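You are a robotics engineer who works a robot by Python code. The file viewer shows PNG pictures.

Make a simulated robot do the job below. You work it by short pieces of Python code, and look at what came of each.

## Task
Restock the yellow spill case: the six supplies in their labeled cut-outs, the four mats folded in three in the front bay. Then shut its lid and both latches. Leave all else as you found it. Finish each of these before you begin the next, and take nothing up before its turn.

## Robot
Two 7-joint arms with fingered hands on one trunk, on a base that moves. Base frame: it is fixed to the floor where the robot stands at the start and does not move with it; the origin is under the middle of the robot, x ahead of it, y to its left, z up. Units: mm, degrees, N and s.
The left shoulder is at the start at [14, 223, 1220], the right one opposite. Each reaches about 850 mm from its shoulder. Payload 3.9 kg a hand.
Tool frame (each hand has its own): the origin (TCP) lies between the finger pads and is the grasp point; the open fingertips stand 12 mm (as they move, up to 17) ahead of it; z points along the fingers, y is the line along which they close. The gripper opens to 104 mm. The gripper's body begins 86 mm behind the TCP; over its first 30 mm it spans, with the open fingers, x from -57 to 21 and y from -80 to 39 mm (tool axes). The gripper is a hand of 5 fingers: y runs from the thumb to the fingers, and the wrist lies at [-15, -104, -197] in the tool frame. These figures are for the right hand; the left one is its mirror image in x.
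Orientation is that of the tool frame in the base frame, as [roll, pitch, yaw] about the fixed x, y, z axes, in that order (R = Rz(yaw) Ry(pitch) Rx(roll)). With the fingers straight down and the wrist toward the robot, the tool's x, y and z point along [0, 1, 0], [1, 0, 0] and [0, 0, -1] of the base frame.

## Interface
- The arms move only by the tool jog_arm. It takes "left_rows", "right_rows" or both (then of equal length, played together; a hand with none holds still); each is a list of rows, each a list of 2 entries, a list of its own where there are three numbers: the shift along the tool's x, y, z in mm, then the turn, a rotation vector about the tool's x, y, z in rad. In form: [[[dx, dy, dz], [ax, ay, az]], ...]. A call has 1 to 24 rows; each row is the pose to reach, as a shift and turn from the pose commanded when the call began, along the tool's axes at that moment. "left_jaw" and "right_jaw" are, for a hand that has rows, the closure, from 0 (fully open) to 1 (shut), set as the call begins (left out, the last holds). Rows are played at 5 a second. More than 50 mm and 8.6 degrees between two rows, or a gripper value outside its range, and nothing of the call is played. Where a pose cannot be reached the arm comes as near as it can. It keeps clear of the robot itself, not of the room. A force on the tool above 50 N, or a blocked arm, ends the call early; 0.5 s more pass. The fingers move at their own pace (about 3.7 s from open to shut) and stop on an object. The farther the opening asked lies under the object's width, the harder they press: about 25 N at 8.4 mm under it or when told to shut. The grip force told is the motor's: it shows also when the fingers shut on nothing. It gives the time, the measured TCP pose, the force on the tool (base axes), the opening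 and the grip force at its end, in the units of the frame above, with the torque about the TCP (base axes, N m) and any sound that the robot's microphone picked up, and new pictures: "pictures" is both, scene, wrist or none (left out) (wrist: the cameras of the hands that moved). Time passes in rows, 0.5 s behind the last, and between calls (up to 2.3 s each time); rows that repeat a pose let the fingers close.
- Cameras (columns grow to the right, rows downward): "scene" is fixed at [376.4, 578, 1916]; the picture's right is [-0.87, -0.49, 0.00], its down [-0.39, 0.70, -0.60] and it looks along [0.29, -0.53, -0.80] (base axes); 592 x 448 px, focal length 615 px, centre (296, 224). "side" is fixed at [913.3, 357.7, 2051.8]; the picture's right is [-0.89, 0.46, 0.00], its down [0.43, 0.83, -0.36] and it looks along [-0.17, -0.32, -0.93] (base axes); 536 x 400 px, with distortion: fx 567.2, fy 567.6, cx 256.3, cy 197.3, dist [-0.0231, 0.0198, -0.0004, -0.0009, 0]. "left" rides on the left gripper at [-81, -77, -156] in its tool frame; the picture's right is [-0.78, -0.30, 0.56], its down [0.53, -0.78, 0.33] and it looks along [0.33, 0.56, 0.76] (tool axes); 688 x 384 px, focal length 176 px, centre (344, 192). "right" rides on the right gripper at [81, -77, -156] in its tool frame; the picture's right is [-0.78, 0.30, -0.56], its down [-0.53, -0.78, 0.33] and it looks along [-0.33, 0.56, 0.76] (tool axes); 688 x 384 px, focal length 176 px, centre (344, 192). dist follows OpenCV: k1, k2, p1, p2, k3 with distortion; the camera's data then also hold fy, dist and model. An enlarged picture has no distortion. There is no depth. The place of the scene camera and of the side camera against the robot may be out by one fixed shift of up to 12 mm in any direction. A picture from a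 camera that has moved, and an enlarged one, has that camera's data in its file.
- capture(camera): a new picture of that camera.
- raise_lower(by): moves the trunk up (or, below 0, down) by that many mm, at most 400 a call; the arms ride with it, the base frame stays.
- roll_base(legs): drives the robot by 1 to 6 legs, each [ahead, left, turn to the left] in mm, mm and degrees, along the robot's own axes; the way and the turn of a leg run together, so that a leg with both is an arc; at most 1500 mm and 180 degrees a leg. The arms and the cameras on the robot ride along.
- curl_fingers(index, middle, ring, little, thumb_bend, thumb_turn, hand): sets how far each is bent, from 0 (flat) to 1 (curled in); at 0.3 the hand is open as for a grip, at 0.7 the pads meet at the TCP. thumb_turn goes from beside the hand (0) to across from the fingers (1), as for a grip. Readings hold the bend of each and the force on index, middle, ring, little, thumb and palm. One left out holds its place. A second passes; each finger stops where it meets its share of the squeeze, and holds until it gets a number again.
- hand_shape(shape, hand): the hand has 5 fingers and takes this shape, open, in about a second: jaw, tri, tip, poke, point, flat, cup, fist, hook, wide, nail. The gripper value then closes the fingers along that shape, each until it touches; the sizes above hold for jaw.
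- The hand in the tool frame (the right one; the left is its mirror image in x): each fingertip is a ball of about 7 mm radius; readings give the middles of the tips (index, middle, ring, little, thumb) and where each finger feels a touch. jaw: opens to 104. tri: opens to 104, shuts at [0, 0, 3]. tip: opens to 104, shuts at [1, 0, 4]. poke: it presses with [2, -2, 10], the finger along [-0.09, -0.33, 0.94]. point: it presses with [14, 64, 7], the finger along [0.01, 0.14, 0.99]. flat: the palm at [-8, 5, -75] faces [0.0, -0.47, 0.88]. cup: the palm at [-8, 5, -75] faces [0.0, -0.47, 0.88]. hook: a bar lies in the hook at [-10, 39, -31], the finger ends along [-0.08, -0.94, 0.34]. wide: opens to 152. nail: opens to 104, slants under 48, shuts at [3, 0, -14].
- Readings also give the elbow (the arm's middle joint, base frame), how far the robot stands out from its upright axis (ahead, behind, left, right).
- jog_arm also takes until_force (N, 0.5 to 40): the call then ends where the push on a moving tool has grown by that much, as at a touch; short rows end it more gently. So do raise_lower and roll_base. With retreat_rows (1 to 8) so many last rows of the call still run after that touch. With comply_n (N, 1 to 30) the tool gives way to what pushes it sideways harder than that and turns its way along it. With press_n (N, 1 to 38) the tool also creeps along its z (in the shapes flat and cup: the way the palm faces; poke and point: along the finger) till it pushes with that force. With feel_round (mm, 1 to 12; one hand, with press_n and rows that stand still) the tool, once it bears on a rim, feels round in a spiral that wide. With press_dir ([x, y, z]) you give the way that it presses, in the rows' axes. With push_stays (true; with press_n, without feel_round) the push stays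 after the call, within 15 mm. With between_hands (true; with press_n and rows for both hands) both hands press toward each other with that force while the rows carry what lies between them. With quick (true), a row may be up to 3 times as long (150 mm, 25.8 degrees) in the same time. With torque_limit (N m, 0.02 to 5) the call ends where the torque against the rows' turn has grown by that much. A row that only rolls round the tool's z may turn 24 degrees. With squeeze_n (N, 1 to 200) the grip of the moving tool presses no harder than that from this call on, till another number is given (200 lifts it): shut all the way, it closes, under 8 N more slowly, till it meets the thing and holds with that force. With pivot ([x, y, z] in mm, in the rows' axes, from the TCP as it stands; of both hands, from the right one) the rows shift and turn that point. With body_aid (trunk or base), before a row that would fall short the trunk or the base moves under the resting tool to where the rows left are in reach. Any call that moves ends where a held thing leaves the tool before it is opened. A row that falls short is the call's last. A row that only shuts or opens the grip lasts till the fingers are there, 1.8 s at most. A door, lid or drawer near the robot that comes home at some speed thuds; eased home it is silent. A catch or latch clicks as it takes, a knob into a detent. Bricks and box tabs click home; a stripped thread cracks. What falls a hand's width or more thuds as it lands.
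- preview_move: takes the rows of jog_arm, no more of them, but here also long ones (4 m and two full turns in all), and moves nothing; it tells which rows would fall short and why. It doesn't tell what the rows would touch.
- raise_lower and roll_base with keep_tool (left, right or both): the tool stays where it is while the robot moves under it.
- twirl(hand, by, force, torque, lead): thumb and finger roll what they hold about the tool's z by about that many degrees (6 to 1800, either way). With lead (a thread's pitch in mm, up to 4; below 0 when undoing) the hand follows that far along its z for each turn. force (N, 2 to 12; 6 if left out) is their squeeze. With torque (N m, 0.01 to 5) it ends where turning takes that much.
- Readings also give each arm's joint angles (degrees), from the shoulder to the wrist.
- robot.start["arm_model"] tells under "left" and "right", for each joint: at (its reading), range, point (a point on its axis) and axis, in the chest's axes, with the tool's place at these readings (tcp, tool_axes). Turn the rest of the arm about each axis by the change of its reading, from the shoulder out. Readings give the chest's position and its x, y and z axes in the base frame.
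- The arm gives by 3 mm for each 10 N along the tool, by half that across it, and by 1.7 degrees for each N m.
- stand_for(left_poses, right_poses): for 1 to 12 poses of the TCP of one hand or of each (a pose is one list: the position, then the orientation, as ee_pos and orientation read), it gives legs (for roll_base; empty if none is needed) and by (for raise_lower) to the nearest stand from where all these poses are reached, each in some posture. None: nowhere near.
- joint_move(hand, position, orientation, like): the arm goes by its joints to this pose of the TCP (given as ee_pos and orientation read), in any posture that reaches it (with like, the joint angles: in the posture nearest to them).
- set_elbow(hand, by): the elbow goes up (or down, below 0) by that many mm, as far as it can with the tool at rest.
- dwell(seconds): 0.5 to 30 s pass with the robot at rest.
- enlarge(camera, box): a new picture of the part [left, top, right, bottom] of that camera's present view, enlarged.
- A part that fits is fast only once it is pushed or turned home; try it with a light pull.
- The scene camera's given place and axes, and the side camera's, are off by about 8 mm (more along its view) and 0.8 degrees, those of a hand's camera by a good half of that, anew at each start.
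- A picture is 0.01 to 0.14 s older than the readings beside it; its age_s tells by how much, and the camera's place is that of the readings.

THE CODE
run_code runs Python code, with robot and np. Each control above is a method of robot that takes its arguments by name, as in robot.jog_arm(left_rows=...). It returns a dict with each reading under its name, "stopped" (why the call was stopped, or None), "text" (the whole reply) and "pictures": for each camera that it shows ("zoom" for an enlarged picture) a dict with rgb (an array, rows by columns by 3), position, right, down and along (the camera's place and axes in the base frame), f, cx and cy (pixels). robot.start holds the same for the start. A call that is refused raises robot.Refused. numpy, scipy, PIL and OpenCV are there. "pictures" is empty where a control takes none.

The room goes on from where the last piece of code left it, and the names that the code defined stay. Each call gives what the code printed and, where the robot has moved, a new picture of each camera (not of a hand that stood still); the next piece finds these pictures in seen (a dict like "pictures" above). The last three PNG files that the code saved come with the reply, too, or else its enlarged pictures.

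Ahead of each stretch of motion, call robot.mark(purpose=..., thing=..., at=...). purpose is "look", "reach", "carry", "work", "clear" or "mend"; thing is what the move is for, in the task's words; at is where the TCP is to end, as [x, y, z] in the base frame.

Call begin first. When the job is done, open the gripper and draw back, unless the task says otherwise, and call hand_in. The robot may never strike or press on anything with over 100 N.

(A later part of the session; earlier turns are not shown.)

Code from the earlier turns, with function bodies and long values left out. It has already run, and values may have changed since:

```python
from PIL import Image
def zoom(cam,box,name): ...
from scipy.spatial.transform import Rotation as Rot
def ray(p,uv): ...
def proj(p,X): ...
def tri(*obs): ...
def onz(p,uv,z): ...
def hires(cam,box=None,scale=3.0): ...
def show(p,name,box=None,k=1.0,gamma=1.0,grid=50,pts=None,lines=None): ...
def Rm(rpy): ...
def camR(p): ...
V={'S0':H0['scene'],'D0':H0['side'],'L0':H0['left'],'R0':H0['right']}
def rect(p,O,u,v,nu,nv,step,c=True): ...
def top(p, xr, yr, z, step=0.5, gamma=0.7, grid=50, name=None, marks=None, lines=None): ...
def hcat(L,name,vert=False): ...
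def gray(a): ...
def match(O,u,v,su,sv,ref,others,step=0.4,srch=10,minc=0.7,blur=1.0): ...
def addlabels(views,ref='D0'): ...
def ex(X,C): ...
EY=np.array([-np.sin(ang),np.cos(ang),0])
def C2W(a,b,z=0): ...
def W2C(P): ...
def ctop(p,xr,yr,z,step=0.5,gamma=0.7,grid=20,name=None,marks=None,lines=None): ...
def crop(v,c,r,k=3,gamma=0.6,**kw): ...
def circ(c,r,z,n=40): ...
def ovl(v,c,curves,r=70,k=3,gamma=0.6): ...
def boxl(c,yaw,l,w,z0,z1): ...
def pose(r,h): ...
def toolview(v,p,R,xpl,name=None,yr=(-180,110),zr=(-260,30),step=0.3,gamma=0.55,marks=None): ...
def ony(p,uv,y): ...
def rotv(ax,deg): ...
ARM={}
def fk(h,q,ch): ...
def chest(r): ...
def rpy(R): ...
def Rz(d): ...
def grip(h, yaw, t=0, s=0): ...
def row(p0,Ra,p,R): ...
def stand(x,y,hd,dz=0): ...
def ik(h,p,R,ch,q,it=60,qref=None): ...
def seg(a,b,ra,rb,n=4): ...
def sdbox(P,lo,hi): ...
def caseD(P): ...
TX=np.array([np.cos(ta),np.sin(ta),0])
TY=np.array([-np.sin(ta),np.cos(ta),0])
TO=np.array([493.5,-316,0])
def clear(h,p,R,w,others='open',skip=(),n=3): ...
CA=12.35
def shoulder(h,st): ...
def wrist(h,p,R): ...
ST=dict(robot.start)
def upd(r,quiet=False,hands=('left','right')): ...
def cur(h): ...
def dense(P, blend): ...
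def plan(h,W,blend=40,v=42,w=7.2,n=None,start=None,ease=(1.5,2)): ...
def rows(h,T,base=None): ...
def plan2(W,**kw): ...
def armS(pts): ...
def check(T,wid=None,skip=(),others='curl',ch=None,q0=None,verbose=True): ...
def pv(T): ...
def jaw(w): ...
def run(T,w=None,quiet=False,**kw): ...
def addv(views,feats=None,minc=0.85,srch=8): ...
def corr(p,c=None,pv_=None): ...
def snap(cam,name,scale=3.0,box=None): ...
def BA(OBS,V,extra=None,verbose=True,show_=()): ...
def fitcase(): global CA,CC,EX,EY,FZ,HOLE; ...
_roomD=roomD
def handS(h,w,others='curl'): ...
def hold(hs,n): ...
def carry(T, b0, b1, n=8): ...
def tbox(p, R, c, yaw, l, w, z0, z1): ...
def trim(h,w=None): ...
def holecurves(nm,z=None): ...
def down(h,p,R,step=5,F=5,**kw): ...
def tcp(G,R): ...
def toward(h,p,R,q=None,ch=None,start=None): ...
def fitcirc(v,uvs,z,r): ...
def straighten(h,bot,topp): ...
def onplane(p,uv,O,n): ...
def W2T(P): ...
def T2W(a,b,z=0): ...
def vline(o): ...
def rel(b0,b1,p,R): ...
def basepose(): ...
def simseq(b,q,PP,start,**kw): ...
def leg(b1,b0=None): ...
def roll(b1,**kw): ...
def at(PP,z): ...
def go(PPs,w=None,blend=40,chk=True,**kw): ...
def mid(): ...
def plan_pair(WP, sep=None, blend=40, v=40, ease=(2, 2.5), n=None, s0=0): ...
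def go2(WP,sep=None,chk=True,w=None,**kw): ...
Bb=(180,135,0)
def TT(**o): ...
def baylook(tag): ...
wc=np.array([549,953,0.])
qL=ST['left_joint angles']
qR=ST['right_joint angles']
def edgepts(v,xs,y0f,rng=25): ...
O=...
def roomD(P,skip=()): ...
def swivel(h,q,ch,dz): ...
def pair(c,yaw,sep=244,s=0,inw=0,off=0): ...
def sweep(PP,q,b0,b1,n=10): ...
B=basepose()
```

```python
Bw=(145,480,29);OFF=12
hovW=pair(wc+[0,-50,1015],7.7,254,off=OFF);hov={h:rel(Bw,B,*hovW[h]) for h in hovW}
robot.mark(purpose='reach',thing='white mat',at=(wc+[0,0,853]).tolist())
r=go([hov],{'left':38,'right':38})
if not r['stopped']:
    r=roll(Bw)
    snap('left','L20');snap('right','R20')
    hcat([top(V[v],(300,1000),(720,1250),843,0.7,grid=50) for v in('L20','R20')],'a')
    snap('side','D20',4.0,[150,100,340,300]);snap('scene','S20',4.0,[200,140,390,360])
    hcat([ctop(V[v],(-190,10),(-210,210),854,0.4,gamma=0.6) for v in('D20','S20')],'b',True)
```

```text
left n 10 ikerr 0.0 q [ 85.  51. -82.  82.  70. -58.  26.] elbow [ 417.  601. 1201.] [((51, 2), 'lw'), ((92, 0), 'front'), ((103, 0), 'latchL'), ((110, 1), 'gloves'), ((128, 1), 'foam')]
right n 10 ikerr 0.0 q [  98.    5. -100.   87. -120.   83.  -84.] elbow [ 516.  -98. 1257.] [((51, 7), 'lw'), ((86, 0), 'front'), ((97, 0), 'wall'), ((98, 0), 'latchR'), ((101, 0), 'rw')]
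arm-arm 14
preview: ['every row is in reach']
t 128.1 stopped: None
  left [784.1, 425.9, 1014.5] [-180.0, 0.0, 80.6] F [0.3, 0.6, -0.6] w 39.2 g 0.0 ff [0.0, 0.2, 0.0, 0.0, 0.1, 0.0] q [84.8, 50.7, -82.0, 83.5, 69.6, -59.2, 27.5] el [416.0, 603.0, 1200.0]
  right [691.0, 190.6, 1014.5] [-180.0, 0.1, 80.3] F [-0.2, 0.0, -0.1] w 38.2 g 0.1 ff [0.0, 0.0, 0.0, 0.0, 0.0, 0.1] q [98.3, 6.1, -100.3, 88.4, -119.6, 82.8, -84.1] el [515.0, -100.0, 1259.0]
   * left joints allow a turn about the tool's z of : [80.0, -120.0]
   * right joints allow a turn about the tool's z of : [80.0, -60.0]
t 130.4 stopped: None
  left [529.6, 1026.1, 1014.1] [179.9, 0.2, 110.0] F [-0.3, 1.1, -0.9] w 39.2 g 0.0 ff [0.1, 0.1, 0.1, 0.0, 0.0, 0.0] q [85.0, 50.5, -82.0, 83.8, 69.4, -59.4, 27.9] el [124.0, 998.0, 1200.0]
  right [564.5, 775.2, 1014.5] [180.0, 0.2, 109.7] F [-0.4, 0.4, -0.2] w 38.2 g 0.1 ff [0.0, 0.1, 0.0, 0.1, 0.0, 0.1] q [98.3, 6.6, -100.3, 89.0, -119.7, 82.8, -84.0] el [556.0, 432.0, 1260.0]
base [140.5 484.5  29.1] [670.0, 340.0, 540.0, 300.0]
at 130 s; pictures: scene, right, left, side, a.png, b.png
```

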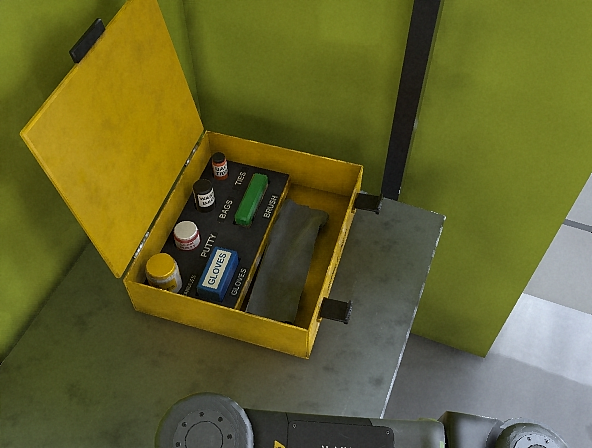

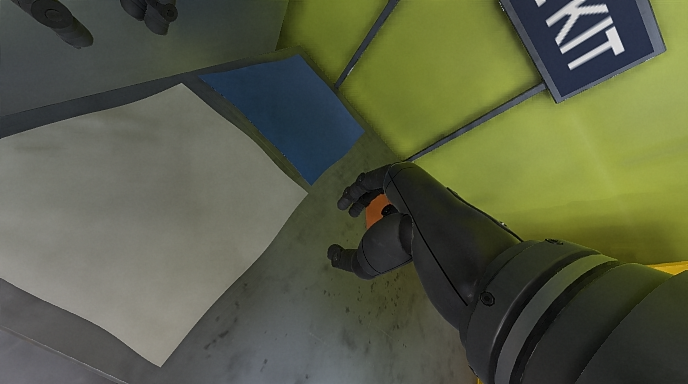

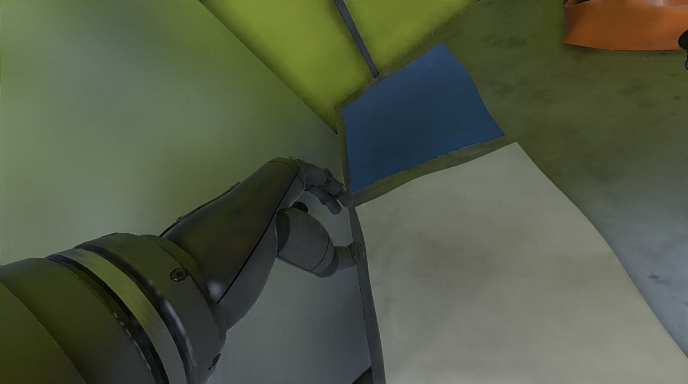

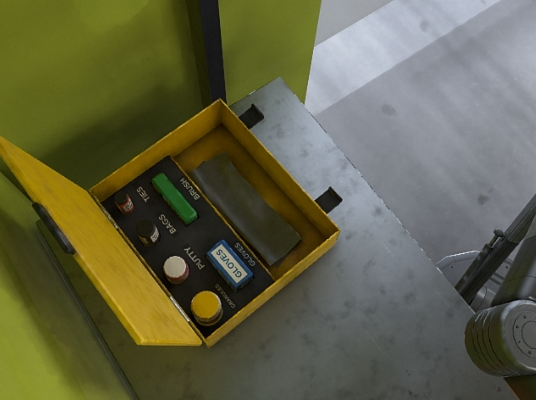

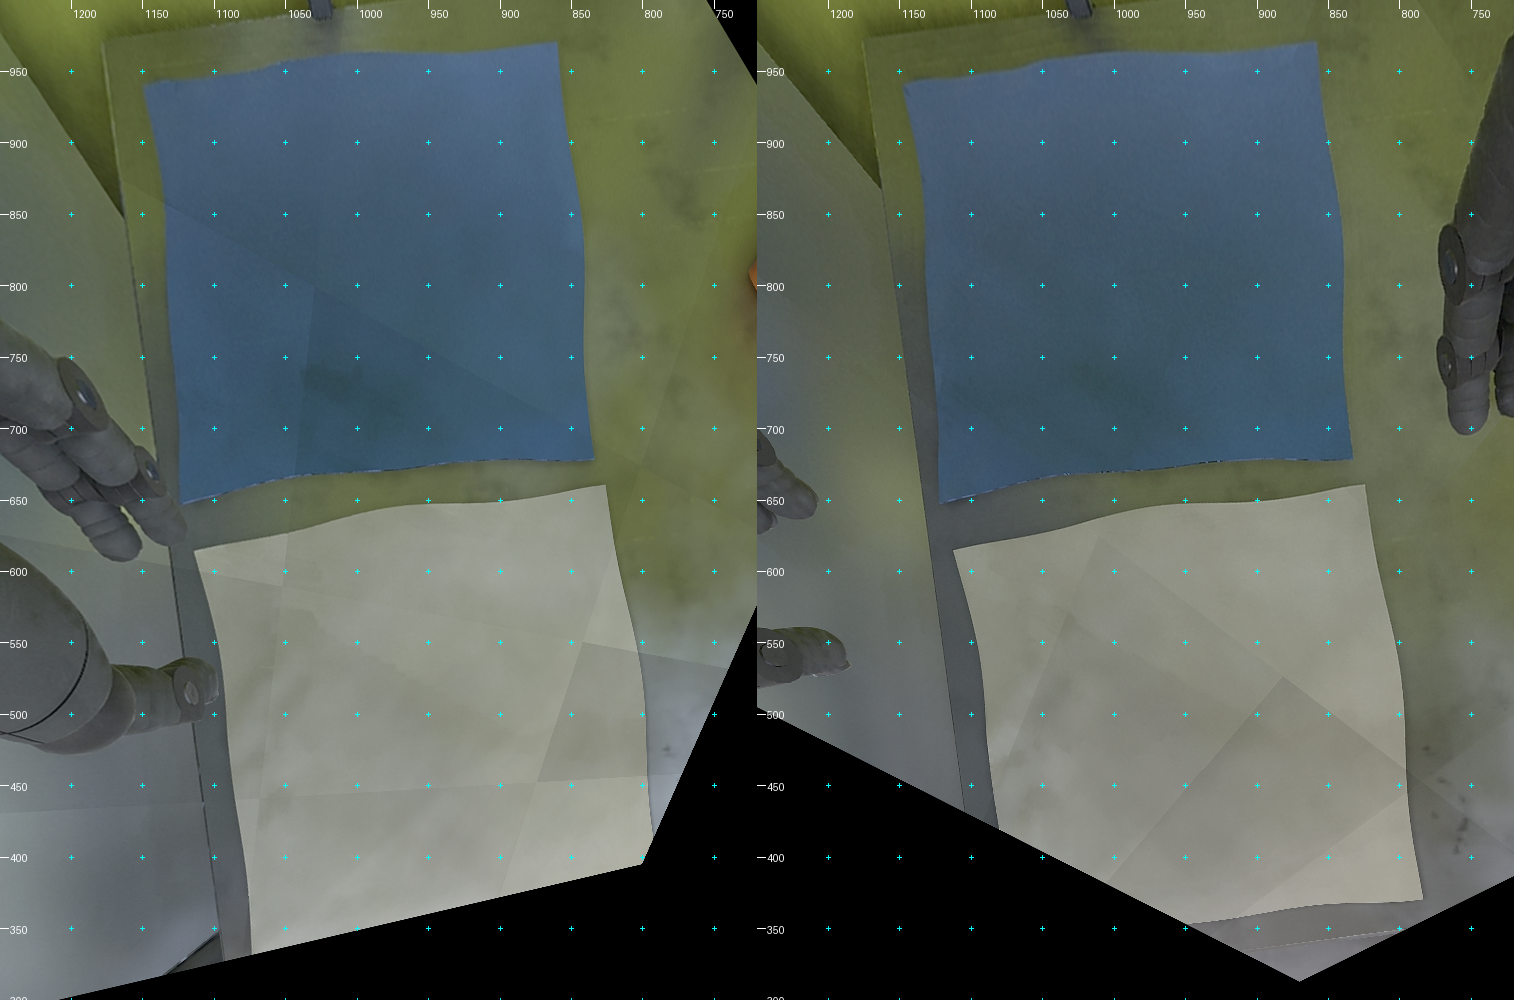

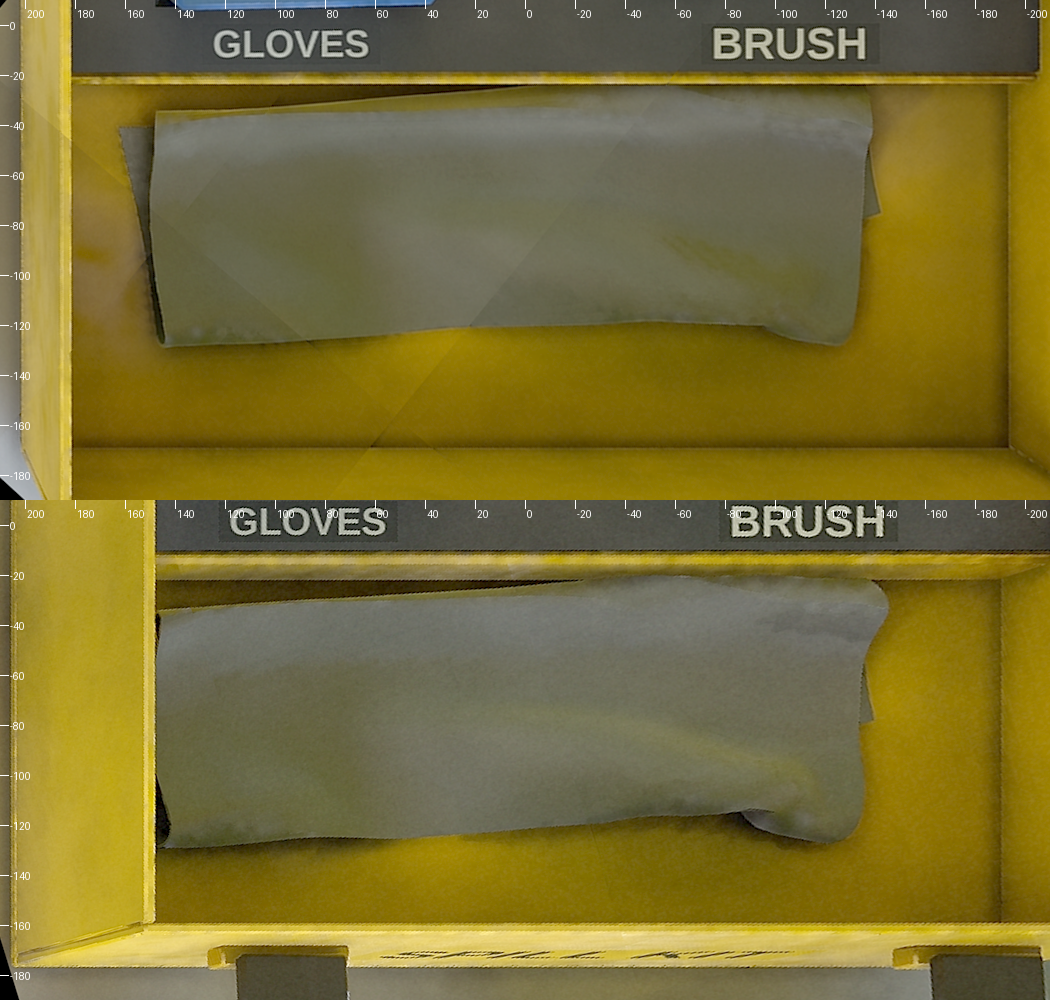

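```python
def pinch(PP,thing,w0=38,via=None,z=855.5):
    hs=list(PP)
    robot.mark(purpose='reach',thing=thing,at=np.r_[np.mean([PP[h][0][:2] for h in hs],0),853].tolist())
    r=go((via or [])+[at(PP,905),at(PP,z)],{h:w0 for h in hs},v=36,ease=(1.5,3),blend=35)
    if r['stopped']: return r
    r=run({h:[at(PP,z-1)[h]]*2 for h in hs},press_n=4)
    robot.mark(purpose='work',thing=thing,at=np.r_[np.mean([PP[h][0][:2] for h in hs],0),853].tolist())
    return run(hold(hs,7),{h:0 for h in hs},press_n=4)
wc=np.array([546,951.5,0]);PW=pair(wc,8.8,243,off=OFF)
r=pinch(PW,'white mat')
```

```text
left n 7 ikerr 0.1 q [ 70.  45. -85.  66.  68. -40.  20.] elbow [ 138.  989. 1133.] [((2, 6), 'table'), ((33, 6), 'panel'), ((396, 6), 'bwall'), ((759, 6), 'front'), ((759, 6), 'lw')]
right n 7 ikerr 0.1 q [  81.   -7. -110.   64. -131.   68.  -84.] elbow [ 511.  500. 1161.] [((2, 6), 'table'), ((246, 6), 'panel'), ((352, 6), 'front'), ((352, 6), 'lw'), ((381, 5), 'latchL')]
arm-arm 31
preview: ['every row is in reach']
t 132.3 stopped: None
  left [528.0, 1069.9, 855.5] [-179.8, 0.1, 110.8] F [0.1, 0.3, -0.9] w 39.2 g 0.1 ff [0.0, 0.0, 0.0, 0.0, 0.0, 0.0] q [69.4, 45.5, -83.6, 65.7, 68.3, -40.1, 18.9] el [139.0, 982.0, 1134.0]
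  right [564.6, 830.1, 855.7] [-179.8, 0.0, 110.7] F [-0.1, 0.1, 0.0] w 38.2 g 0.1 ff [0.0, 0.0, 0.1, 0.1, 0.0, 0.1] q [72.9, -5.2, -95.8, 64.1, -142.2, 74.9, -91.0] el [508.0, 482.0, 1119.0]
   * left joints allow a turn about the tool's z of : [50.0, -100.0]
   * right joints allow a turn about the tool's z of : [30.0, -60.0]
t 133.0 stopped: None
  left [527.8, 1071.6, 852.7] [179.6, 0.1, 110.8] F [0.1, 0.2, 1.6] w 39.2 g 0.1 ff [0.0, 0.0, 0.1, 0.0, 0.0, 0.1] q [68.8, 45.5, -83.5, 65.3, 68.2, -39.0, 18.6] el [138.0, 981.0, 1132.0]
  right [565.1, 830.8, 852.8] [179.6, -0.1, 110.7] F [0.3, 0.4, 2.7] w 38.5 g 0.0 ff [0.0, 0.0, 0.1, 0.0, 0.0, 0.0] q [72.6, -5.5, -96.3, 63.6, -142.8, 74.4, -90.6] el [506.0, 483.0, 1117.0]
   * left joints allow a turn about the tool's z of : [50.0, -100.0]
   * right joints allow a turn about the tool's z of : [30.0, -60.0]
t 136.6 stopped: None
  left [528.6, 1070.8, 853.1] [179.6, 0.1, 110.8] F [-0.1, -1.4, 4.7] w 0.0 g 25.0 ff [0.1, 0.0, 0.0, 0.1, 0.1, 0.0] q [68.8, 45.3, -83.4, 65.0, 68.2, -39.1, 18.6] el [139.0, 981.0, 1131.0]
  right [564.7, 831.6, 853.6] [179.6, -0.2, 110.8] F [-0.4, 2.4, 3.1] w 0.0 g 24.9 ff [0.0, 0.0, 0.0, 0.1, 0.0, 0.0] q [72.7, -5.7, -96.2, 63.3, -142.8, 74.2, -90.7] el [506.0, 484.0, 1118.0]
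   * left joints allow a turn about the tool's z of : [50.0, -100.0]
   * right joints allow a turn about the tool's z of : [30.0, -60.0]
at 137 s; pictures: scene, right, left, side
```

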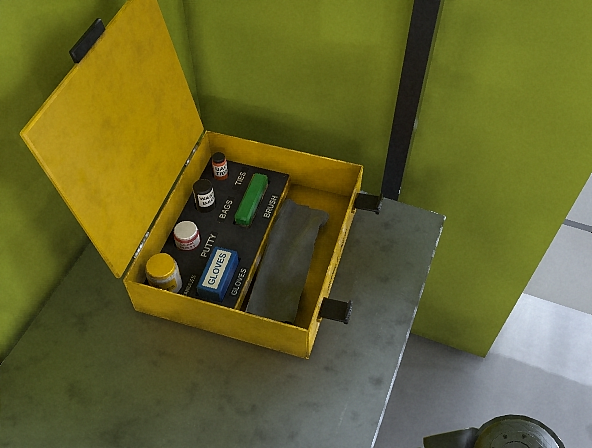

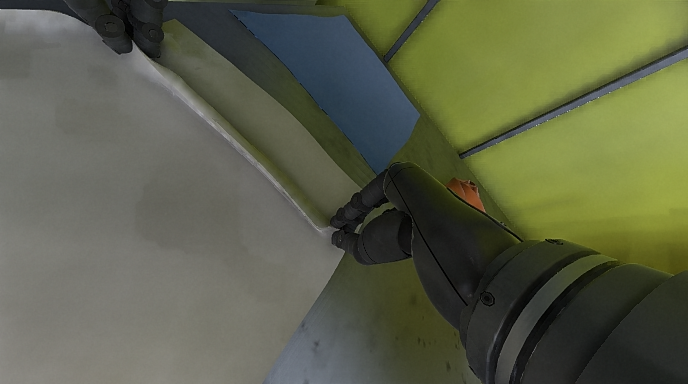

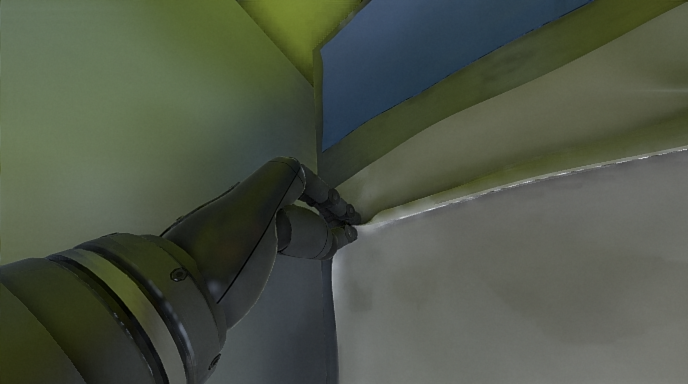

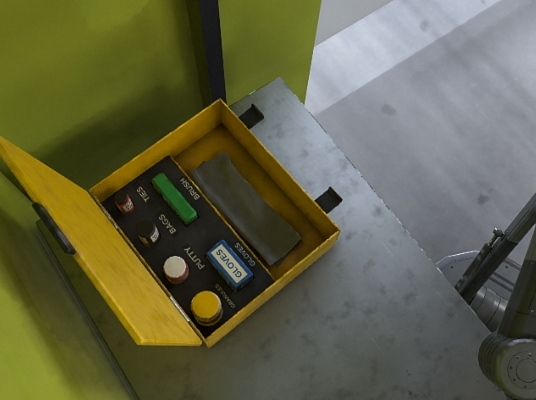

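```python
import inspect
print(PW, wc, OFF, Bb, Bw)
print(basepose())
print(cur('left'),cur('right'))
```

```text
{'left': (array([ 527.4, 1071.6,    0. ]), array([[-0.4,  0.9,  0. ],
       [ 0.9,  0.4,  0. ],
       [ 0. ,  0. , -1. ]])), 'right': (array([564.6, 831.4,   0. ]), array([[-0.4,  0.9,  0. ],
       [ 0.9,  0.4,  0. ],
       [ 0. ,  0. , -1. ]]))} [546.  951.5   0. ] 12 (180, 135, 0) (145, 480, 29)
[141.1 479.2  29. ]
(array([ 528.6, 1070.8,  853.1]), array([[-0.4,  0.9,  0. ],
       [ 0.9,  0.4,  0. ],
       [-0. ,  0. , -1. ]])) (array([564.7, 831.6, 853.6]), array([[-0.4,  0.9,  0. ],
       [ 0.9,  0.4,  0. ],
       [ 0. ,  0. , -1. ]]))
at 137 s; pictures: none, as the robot has not moved
```

```python
def plan_pair(WP,sep=None,blend=40,v=40,ease=(2,2.5),n=None,s0=0,off=(0,0),offr=(0.3,0.9)):
    c,yaw,sp=mid();sep=sep or sp
    enc=lambda y,s:Rz(y)@rotv(np.array([0,1.,0]),s)
    P=plan(None,[(w[0],enc(w[1],w[2] if len(w)>2 else 0)) for w in WP],blend=blend,v=v,ease=ease,n=n,start=(c,enc(yaw,s0)),w=5)
    T={'left':[],'right':[]}
    for i,(p,R) in enumerate(P):
        y,s,_=Rot.from_matrix(R).as_euler('ZYX',degrees=True);k=min(1,(i+1)/3)
        u=np.clip(((i+1)/len(P)-offr[0])/(offr[1]-offr[0]),0,1);u=u*u*(3-2*u);o=off[0]+(off[1]-off[0])*u
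        for h,v_ in pair(p,y,sp*(1-k)+sep*k,s,off=o).items(): T[h].append(v_)
    return T
def go2(WP,sep=None,chk=True,w=None,**kw):
    pk={k:kw.pop(k) for k in('v','ease','n','blend','s0','off','offr') if k in kw}
    T=plan_pair(WP,sep,**pk)
    if chk:
        check(T,w);r=pv(T)
        if 'every row' not in r['text']: raise RuntimeError('not in reach')
    return run(T,w,**kw)
B=basepose();c,yaw,sp=mid();print(c,yaw,sp)
pc,Rc=rel(Bb,B,C2W(-45,0,1178),np.eye(3));yc=CA+B[2]-Bb[2];print(pc,yc)
WPw=[(np.r_[c[:2]+[-5,-3],960],yaw),(np.r_[c[:2]+[5,-35],1075],yaw+3),(np.array([650,780,1160.]),yaw+18),(pc,yc)]
T=plan_pair(WPw,off=(12,0),blend=60)
q=check(T);pv(T)
PP={h:T[h][-1] for h in T};sweep(PP,q,B,Bb)
```

```text
[546.7 951.2 853.4] 8.582295843557096 241.90928051647785
[ 734.8  610.6 1178. ] 41.17791484242261
left n 17 ikerr 0.0 q [105.   0. -82.  68.  64. -95.  75.] elbow [ 330.  820. 1304.] [((14, 0), 'table'), ((34, 0), 'panel'), ((327, 16), 'bwall'), ((483, 16), 'lid'), ((554, 16), 'lw')]
right n 17 ikerr 0.1 q [  96.   45.  -69.   73. -103.   79. -165.] elbow [ 580.  218. 1251.] [((14, 0), 'table'), ((176, 16), 'bwall'), ((246, 0), 'panel'), ((253, 16), 'front'), ((253, 16), 'lw')]
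arm-arm 18
preview: ['every row is in reach']
 sweep left [(191, 'lid'), (214, 'lw'), (237, 'front')]
 sweep right [(90, 'lid'), (101, 'post'), (121, 'wall')]
at 137 s; pictures: scene, side
```

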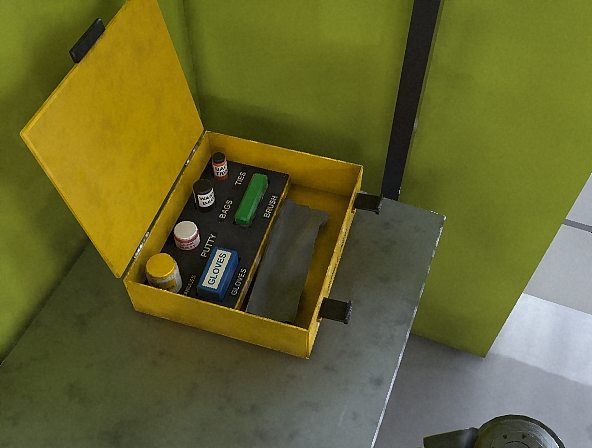

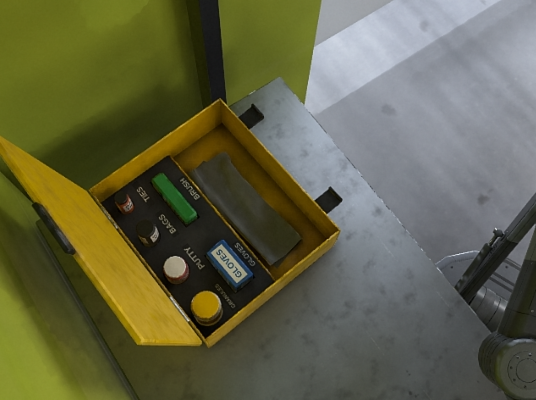

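```python
robot.mark(purpose='carry',thing='white mat',at=C2W(-16,0,1080).tolist())
r=run(T)
snap('left','Lw1');snap('right','Rw1')
hcat([show(V['Lw1'],None,None,0.4,gamma=0.7),show(V['Rw1'],None,None,0.4,gamma=0.7)],'a')
```

```text
t 141.3 stopped: None
  left [655.3, 701.9, 1172.6] [179.9, -0.4, 131.3] F [0.9, -0.7, -0.7] w 0.0 g 24.9 ff [0.1, 0.1, 0.0, 0.1, 0.1, 0.0] q [104.6, 1.4, -81.7, 69.5, 63.1, -95.9, 76.3] el [330.0, 823.0, 1301.0]
  right [815.4, 520.6, 1175.9] [-180.0, -0.1, 131.1] F [-1.1, 1.2, -0.5] w 0.0 g 24.7 ff [0.0, 0.0, 0.0, 0.0, 0.0, 0.1] q [96.3, 44.8, -69.4, 74.1, -103.5, 78.9, -164.1] el [581.0, 217.0, 1250.0]
   * left joints allow a turn about the tool's z of : [110.0, -50.0]
   * right joints allow a turn about the tool's z of : [110.0, 0.0]
at 142 s; pictures: scene, right, left, side, a.png
```

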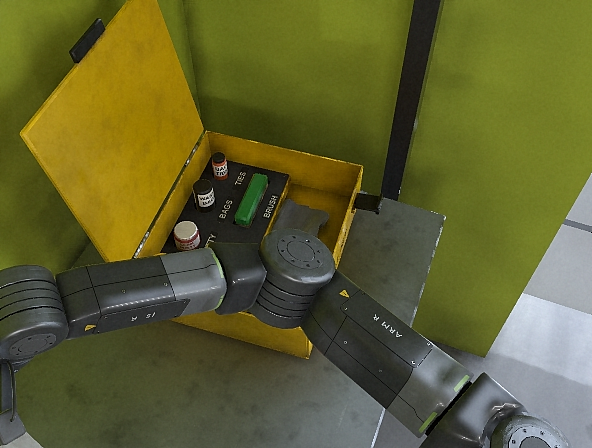

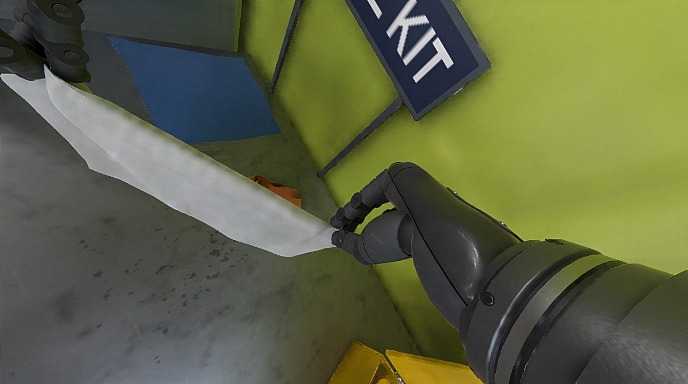

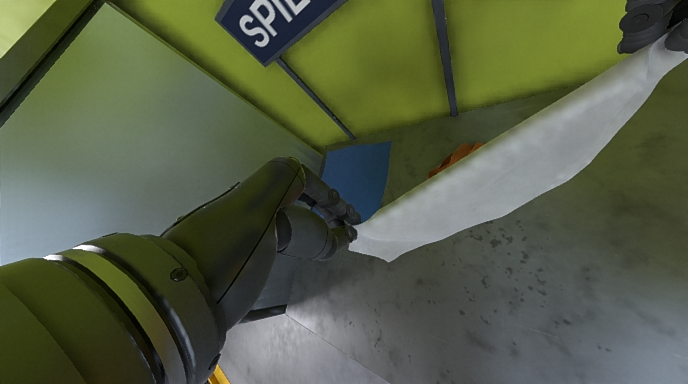

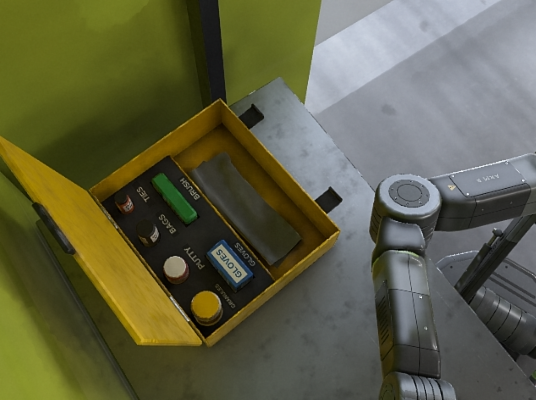

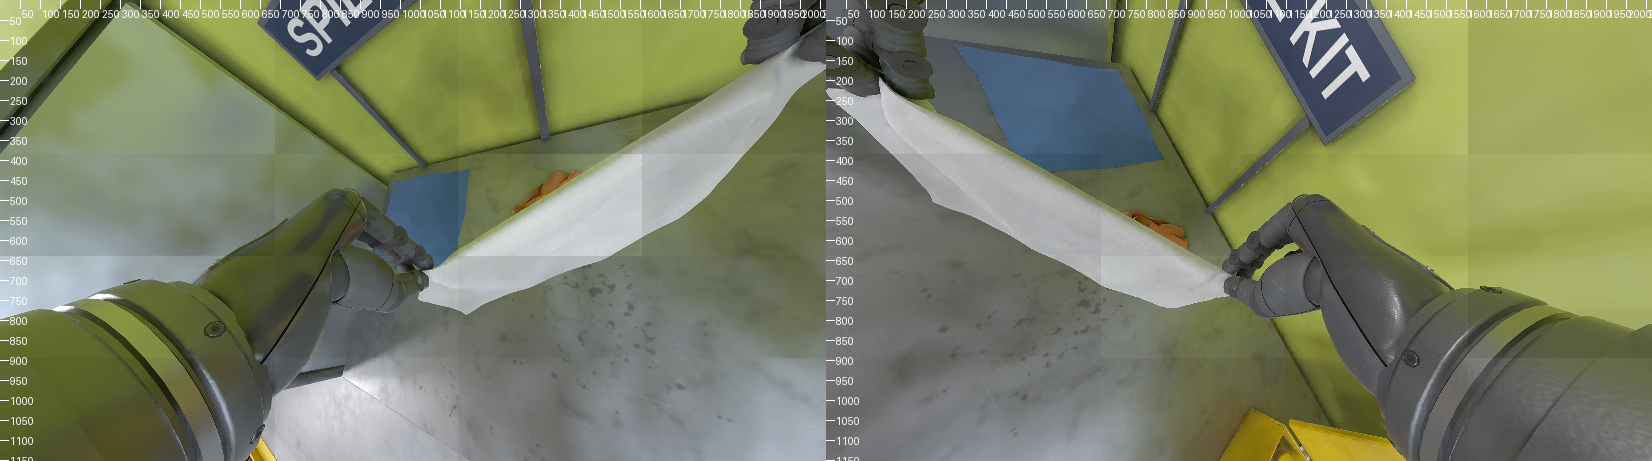

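```python
r=roll(Bb)
c,yaw,sp=mid();print(W2C(c),yaw-CA,sp)
baylook('w2')
```

```text
t 144.1 stopped: None
  left [731.6, 78.5, 1172.7] [179.9, -0.5, 101.8] F [0.1, -1.9, -0.8] w 0.0 g 25.1 ff [0.1, 0.0, 0.0, 0.0, 0.0, 0.0] q [104.5, 1.9, -81.6, 69.9, 63.2, -95.9, 76.2] el [509.0, 349.0, 1301.0]
  right [781.1, -158.2, 1175.8] [179.9, -0.3, 101.5] F [0.8, 3.3, -1.7] w 0.0 g 24.8 ff [0.0, 0.0, 0.0, 0.0, 0.0, 0.0] q [96.4, 44.5, -69.5, 74.1, -103.7, 79.0, -163.7] el [429.0, -304.0, 1251.0]
base [175.3 131.5  -0.6] [660.0, 340.0, 280.0, 520.0]
[ -51.7   -0.3 1174.2] -0.34269891254719553 241.84033989390602
at 147 s; pictures: scene, right, left, side, a.png, b.png
```

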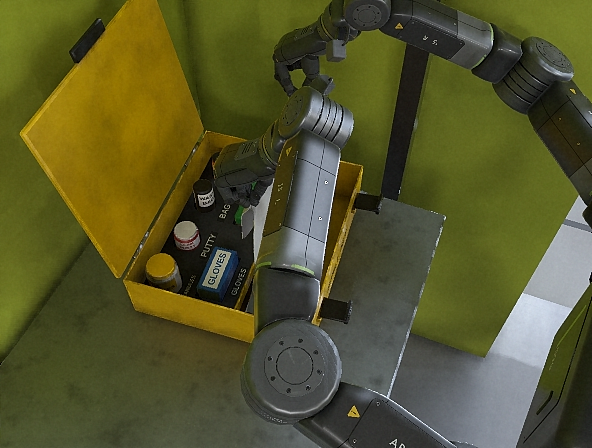

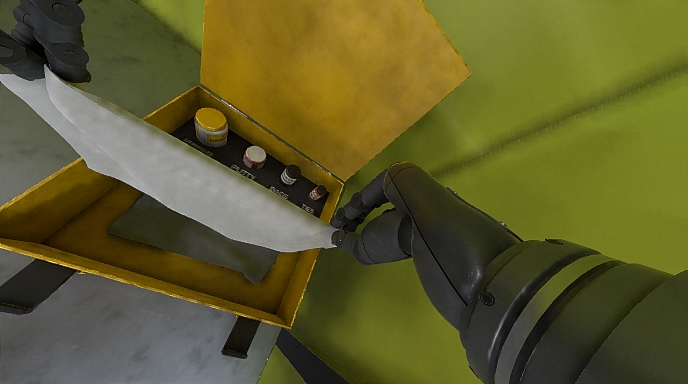

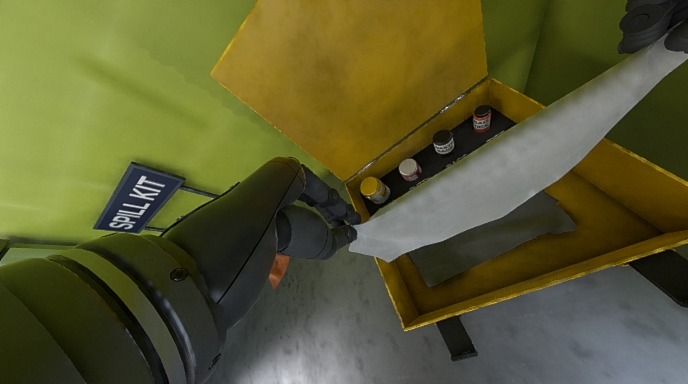

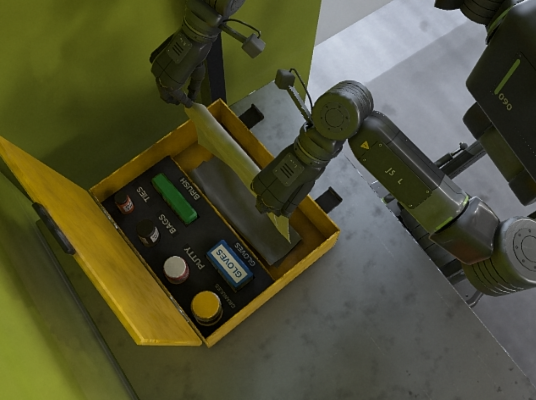

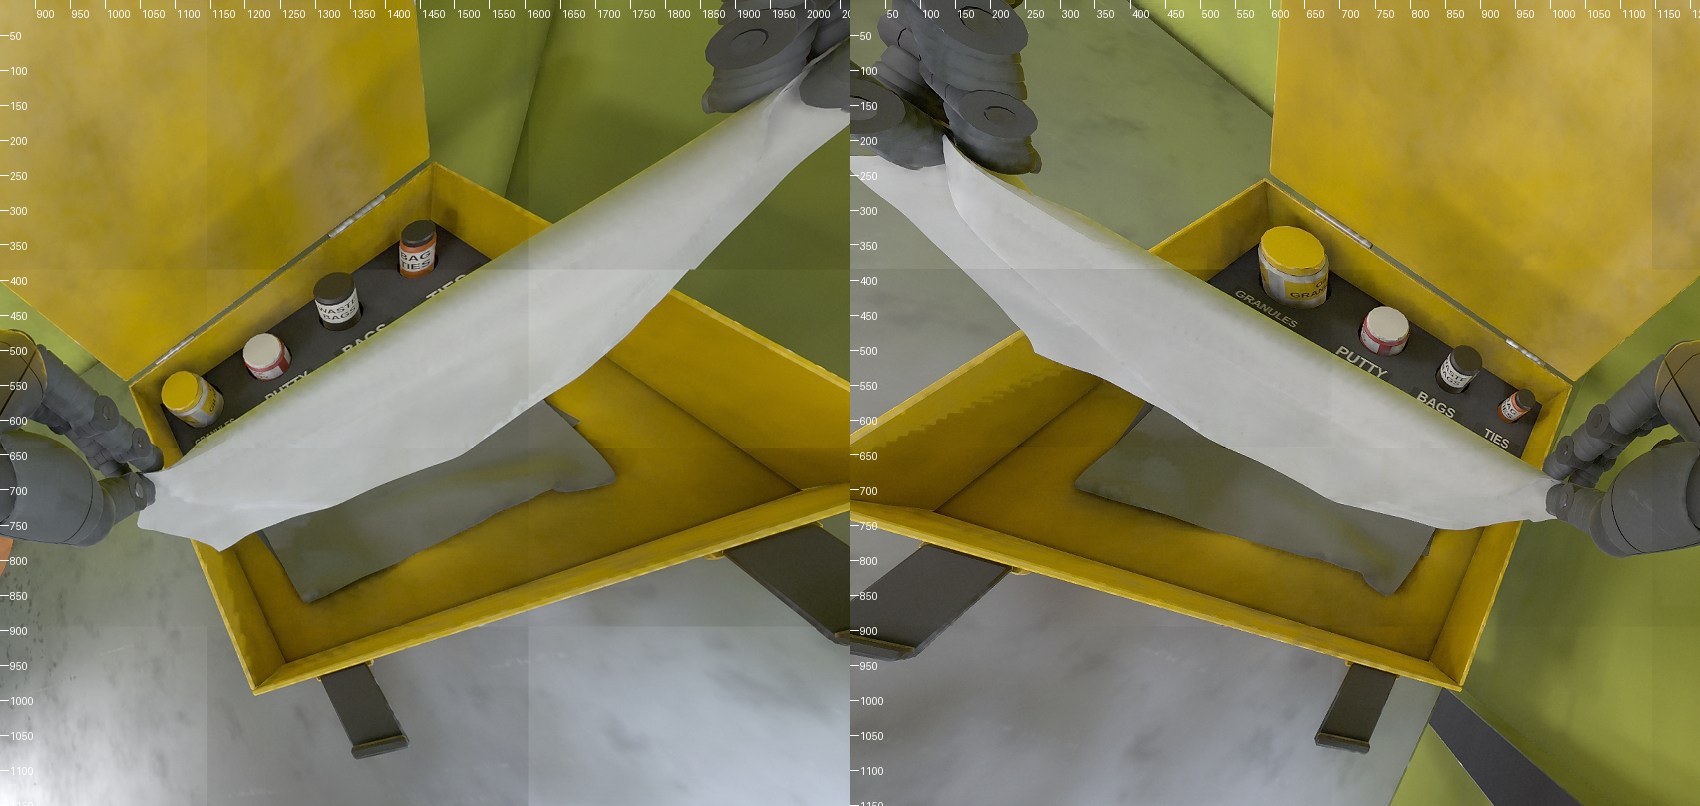

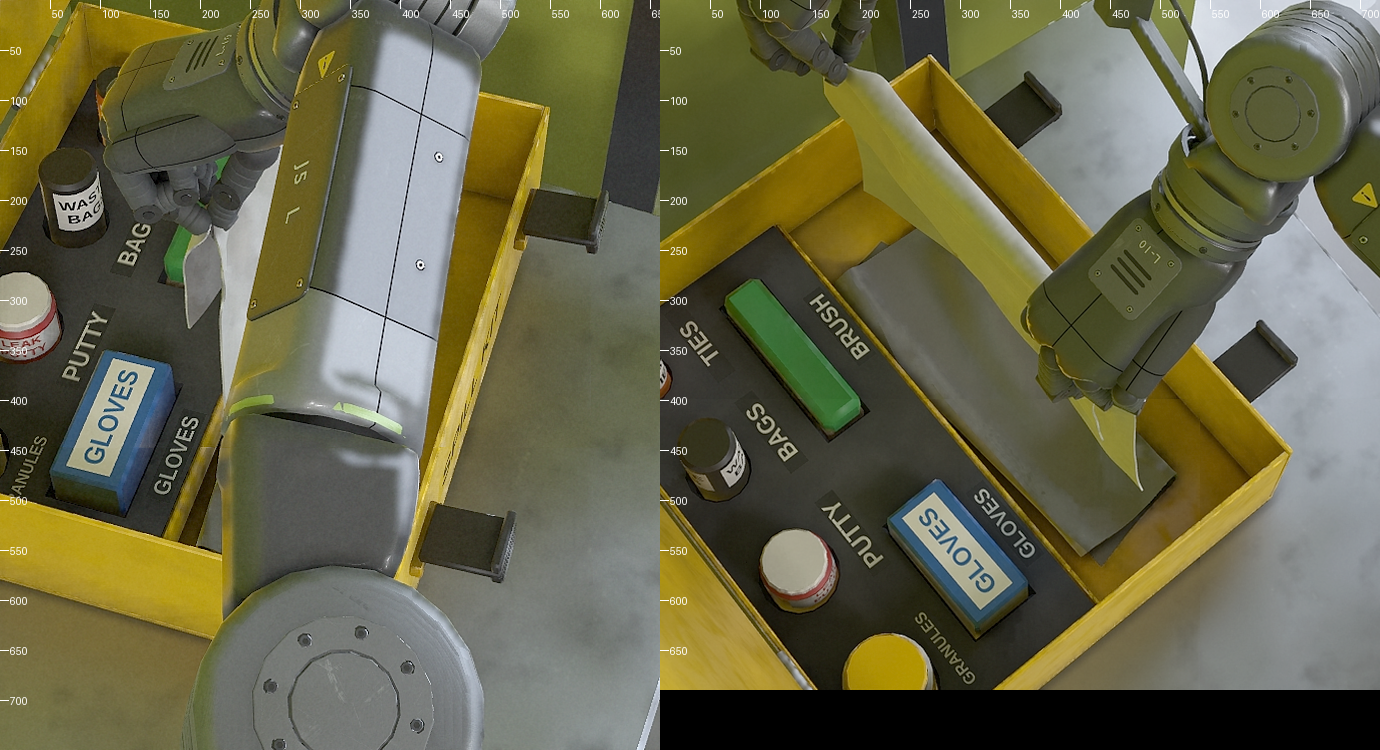

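```python
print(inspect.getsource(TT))
p=TT(Lw2=(1164,786),Rw2=(264,503),Dw2=(482,490));print(W2C(p))
p=TT(Lw2=(1164,786),Rw2=(264,503));print(W2C(p))
# side-view profile: rectify on the vertical plane through the mat
for v in ['Lw2','Rw2']:
    im=rect(V[v],C2W(-66,0,1070),-EY,np.array([0,0,-1.]),800,560,0.5)
    Image.fromarray((255*(im/255.)**0.7).astype(np.uint8)).save(v+'v.png')
hcat([Image.open('Lw2v.png'),Image.open('Rw2v.png')],'a')
```

```text
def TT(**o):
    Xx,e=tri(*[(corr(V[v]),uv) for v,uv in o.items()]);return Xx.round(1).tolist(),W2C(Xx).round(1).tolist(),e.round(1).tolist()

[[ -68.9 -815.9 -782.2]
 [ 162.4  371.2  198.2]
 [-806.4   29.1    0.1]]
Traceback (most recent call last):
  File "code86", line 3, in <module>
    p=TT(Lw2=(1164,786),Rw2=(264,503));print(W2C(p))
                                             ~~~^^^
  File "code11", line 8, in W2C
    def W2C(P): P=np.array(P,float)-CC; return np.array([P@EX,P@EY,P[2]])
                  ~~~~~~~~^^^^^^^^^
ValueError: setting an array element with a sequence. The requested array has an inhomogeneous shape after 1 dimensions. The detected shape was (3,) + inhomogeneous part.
at 147 s; pictures: none, as the robot has not moved
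```

```python
print(TT(Lw2=(1164,786),Rw2=(264,503),Dw2=(482,490)))
print(TT(Lw2=(1164,786),Rw2=(264,503)))
print(TT(Lw2=(1164,786),Dw2=(482,490)))
for v in ['Lw2','Rw2']:
    im=rect(V[v],C2W(-66,0,1070),-EY,np.array([0,0,-1.]),800,560,0.5)
    Image.fromarray((255*(im/255.)**0.7).astype(np.uint8)).save(v+'v.png')
hcat([Image.open('Lw2v.png'),Image.open('Rw2v.png')],'a')
```

```text
([705.3, 115.6, 986.6], [-68.9, 162.4, 986.6], [0.5, 0.4, 0.1])
([705.1, 113.9, 990.0], [-69.5, 160.8, 990.0], [0.3, 0.3])
([705.5, 115.5, 986.3], [-68.8, 162.3, 986.3], [0.3, 0.3])
at 147 s; pictures: Lw2v.png, Rw2v.png, a.png
```

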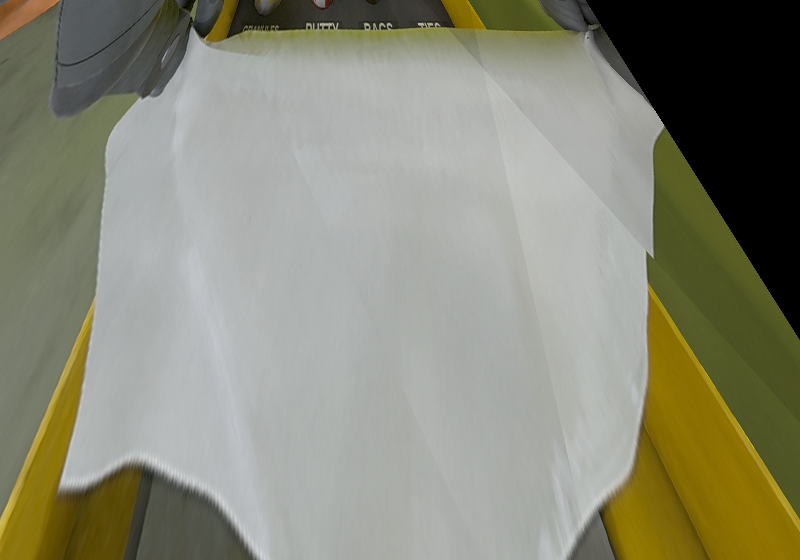

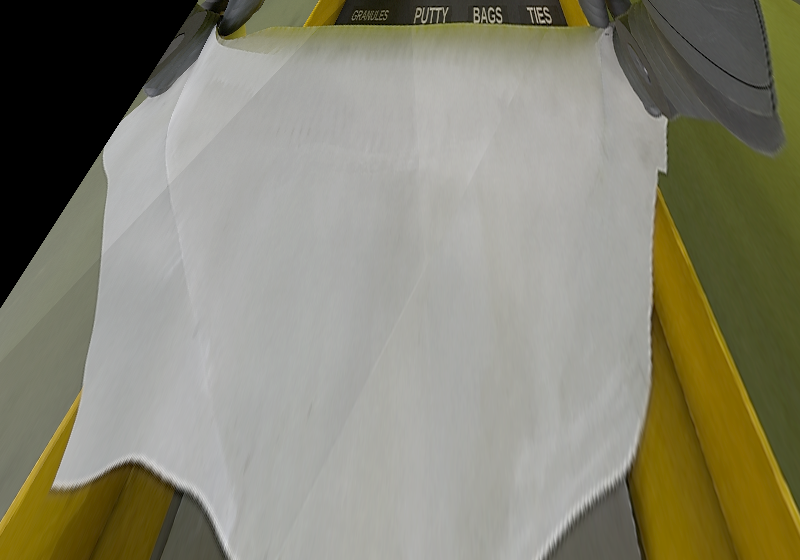

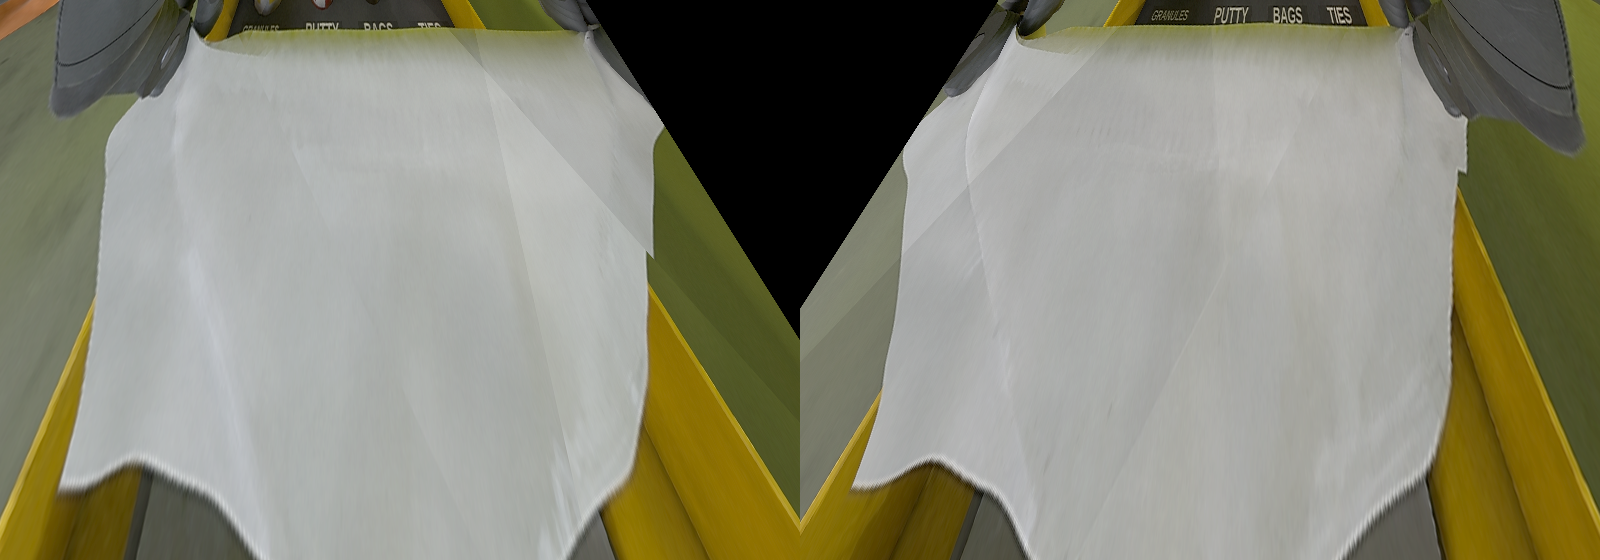

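```python
robot.mark(purpose='work',thing='white mat',at=C2W(-57,-3,884).tolist())
b0=-4
WP=[(C2W(a,b0,z),CA) for a,z in [(-18,1087),(-18,1053),(-44,1044),(-82,1018),(-130,968)]]
r=go2(WP,v=20,blend=18,ease=(1.5,2))
print(W2C(mid()[0]))
baylook('w3')
```

```text
left n 15 ikerr 0.1 q [ 86.   3. -94.  90.  49. -92. 101.] elbow [ 518.  351. 1192.] [((28, 14), 'front'), ((39, 14), 'latchL'), ((60, 14), 'lw'), ((114, 14), 'table'), ((124, 14), 'foam')]
right n 15 ikerr 0.1 q [  72.   62.  -75.   99. -115.   56. -152.] elbow [ 349. -373. 1168.] [((28, 14), 'front'), ((39, 14), 'latchR'), ((56, 14), 'rw'), ((66, 14), 'wall'), ((95, 10), 'post')]
arm-arm 18
preview: ['every row is in reach']
t 150.8 stopped: None
  left [655.6, 58.8, 967.3] [179.9, -0.1, 102.3] F [0.5, -0.8, -0.8] w 0.0 g 25.0 ff [0.0, 0.1, 0.1, 0.0, 0.1, 0.0] q [85.7, 2.9, -93.8, 90.0, 48.4, -92.9, 100.7] el [518.0, 354.0, 1189.0]
  right [706.7, -177.6, 968.3] [179.9, 0.2, 101.9] F [-0.5, 1.3, 0.2] w 0.0 g 25.0 ff [0.0, 0.0, 0.0, 0.0, 0.0, 0.0] q [72.0, 62.3, -74.5, 99.0, -115.4, 56.5, -152.1] el [346.0, -368.0, 1170.0]
   * left joints allow a turn about the tool's z of : [170.0, -80.0]
   * right joints allow a turn about the tool's z of : [190.0, -10.0]
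[-129.4   -3.6  967.8]
at 151 s; pictures: scene, right, left, side, a.png, b.png
```

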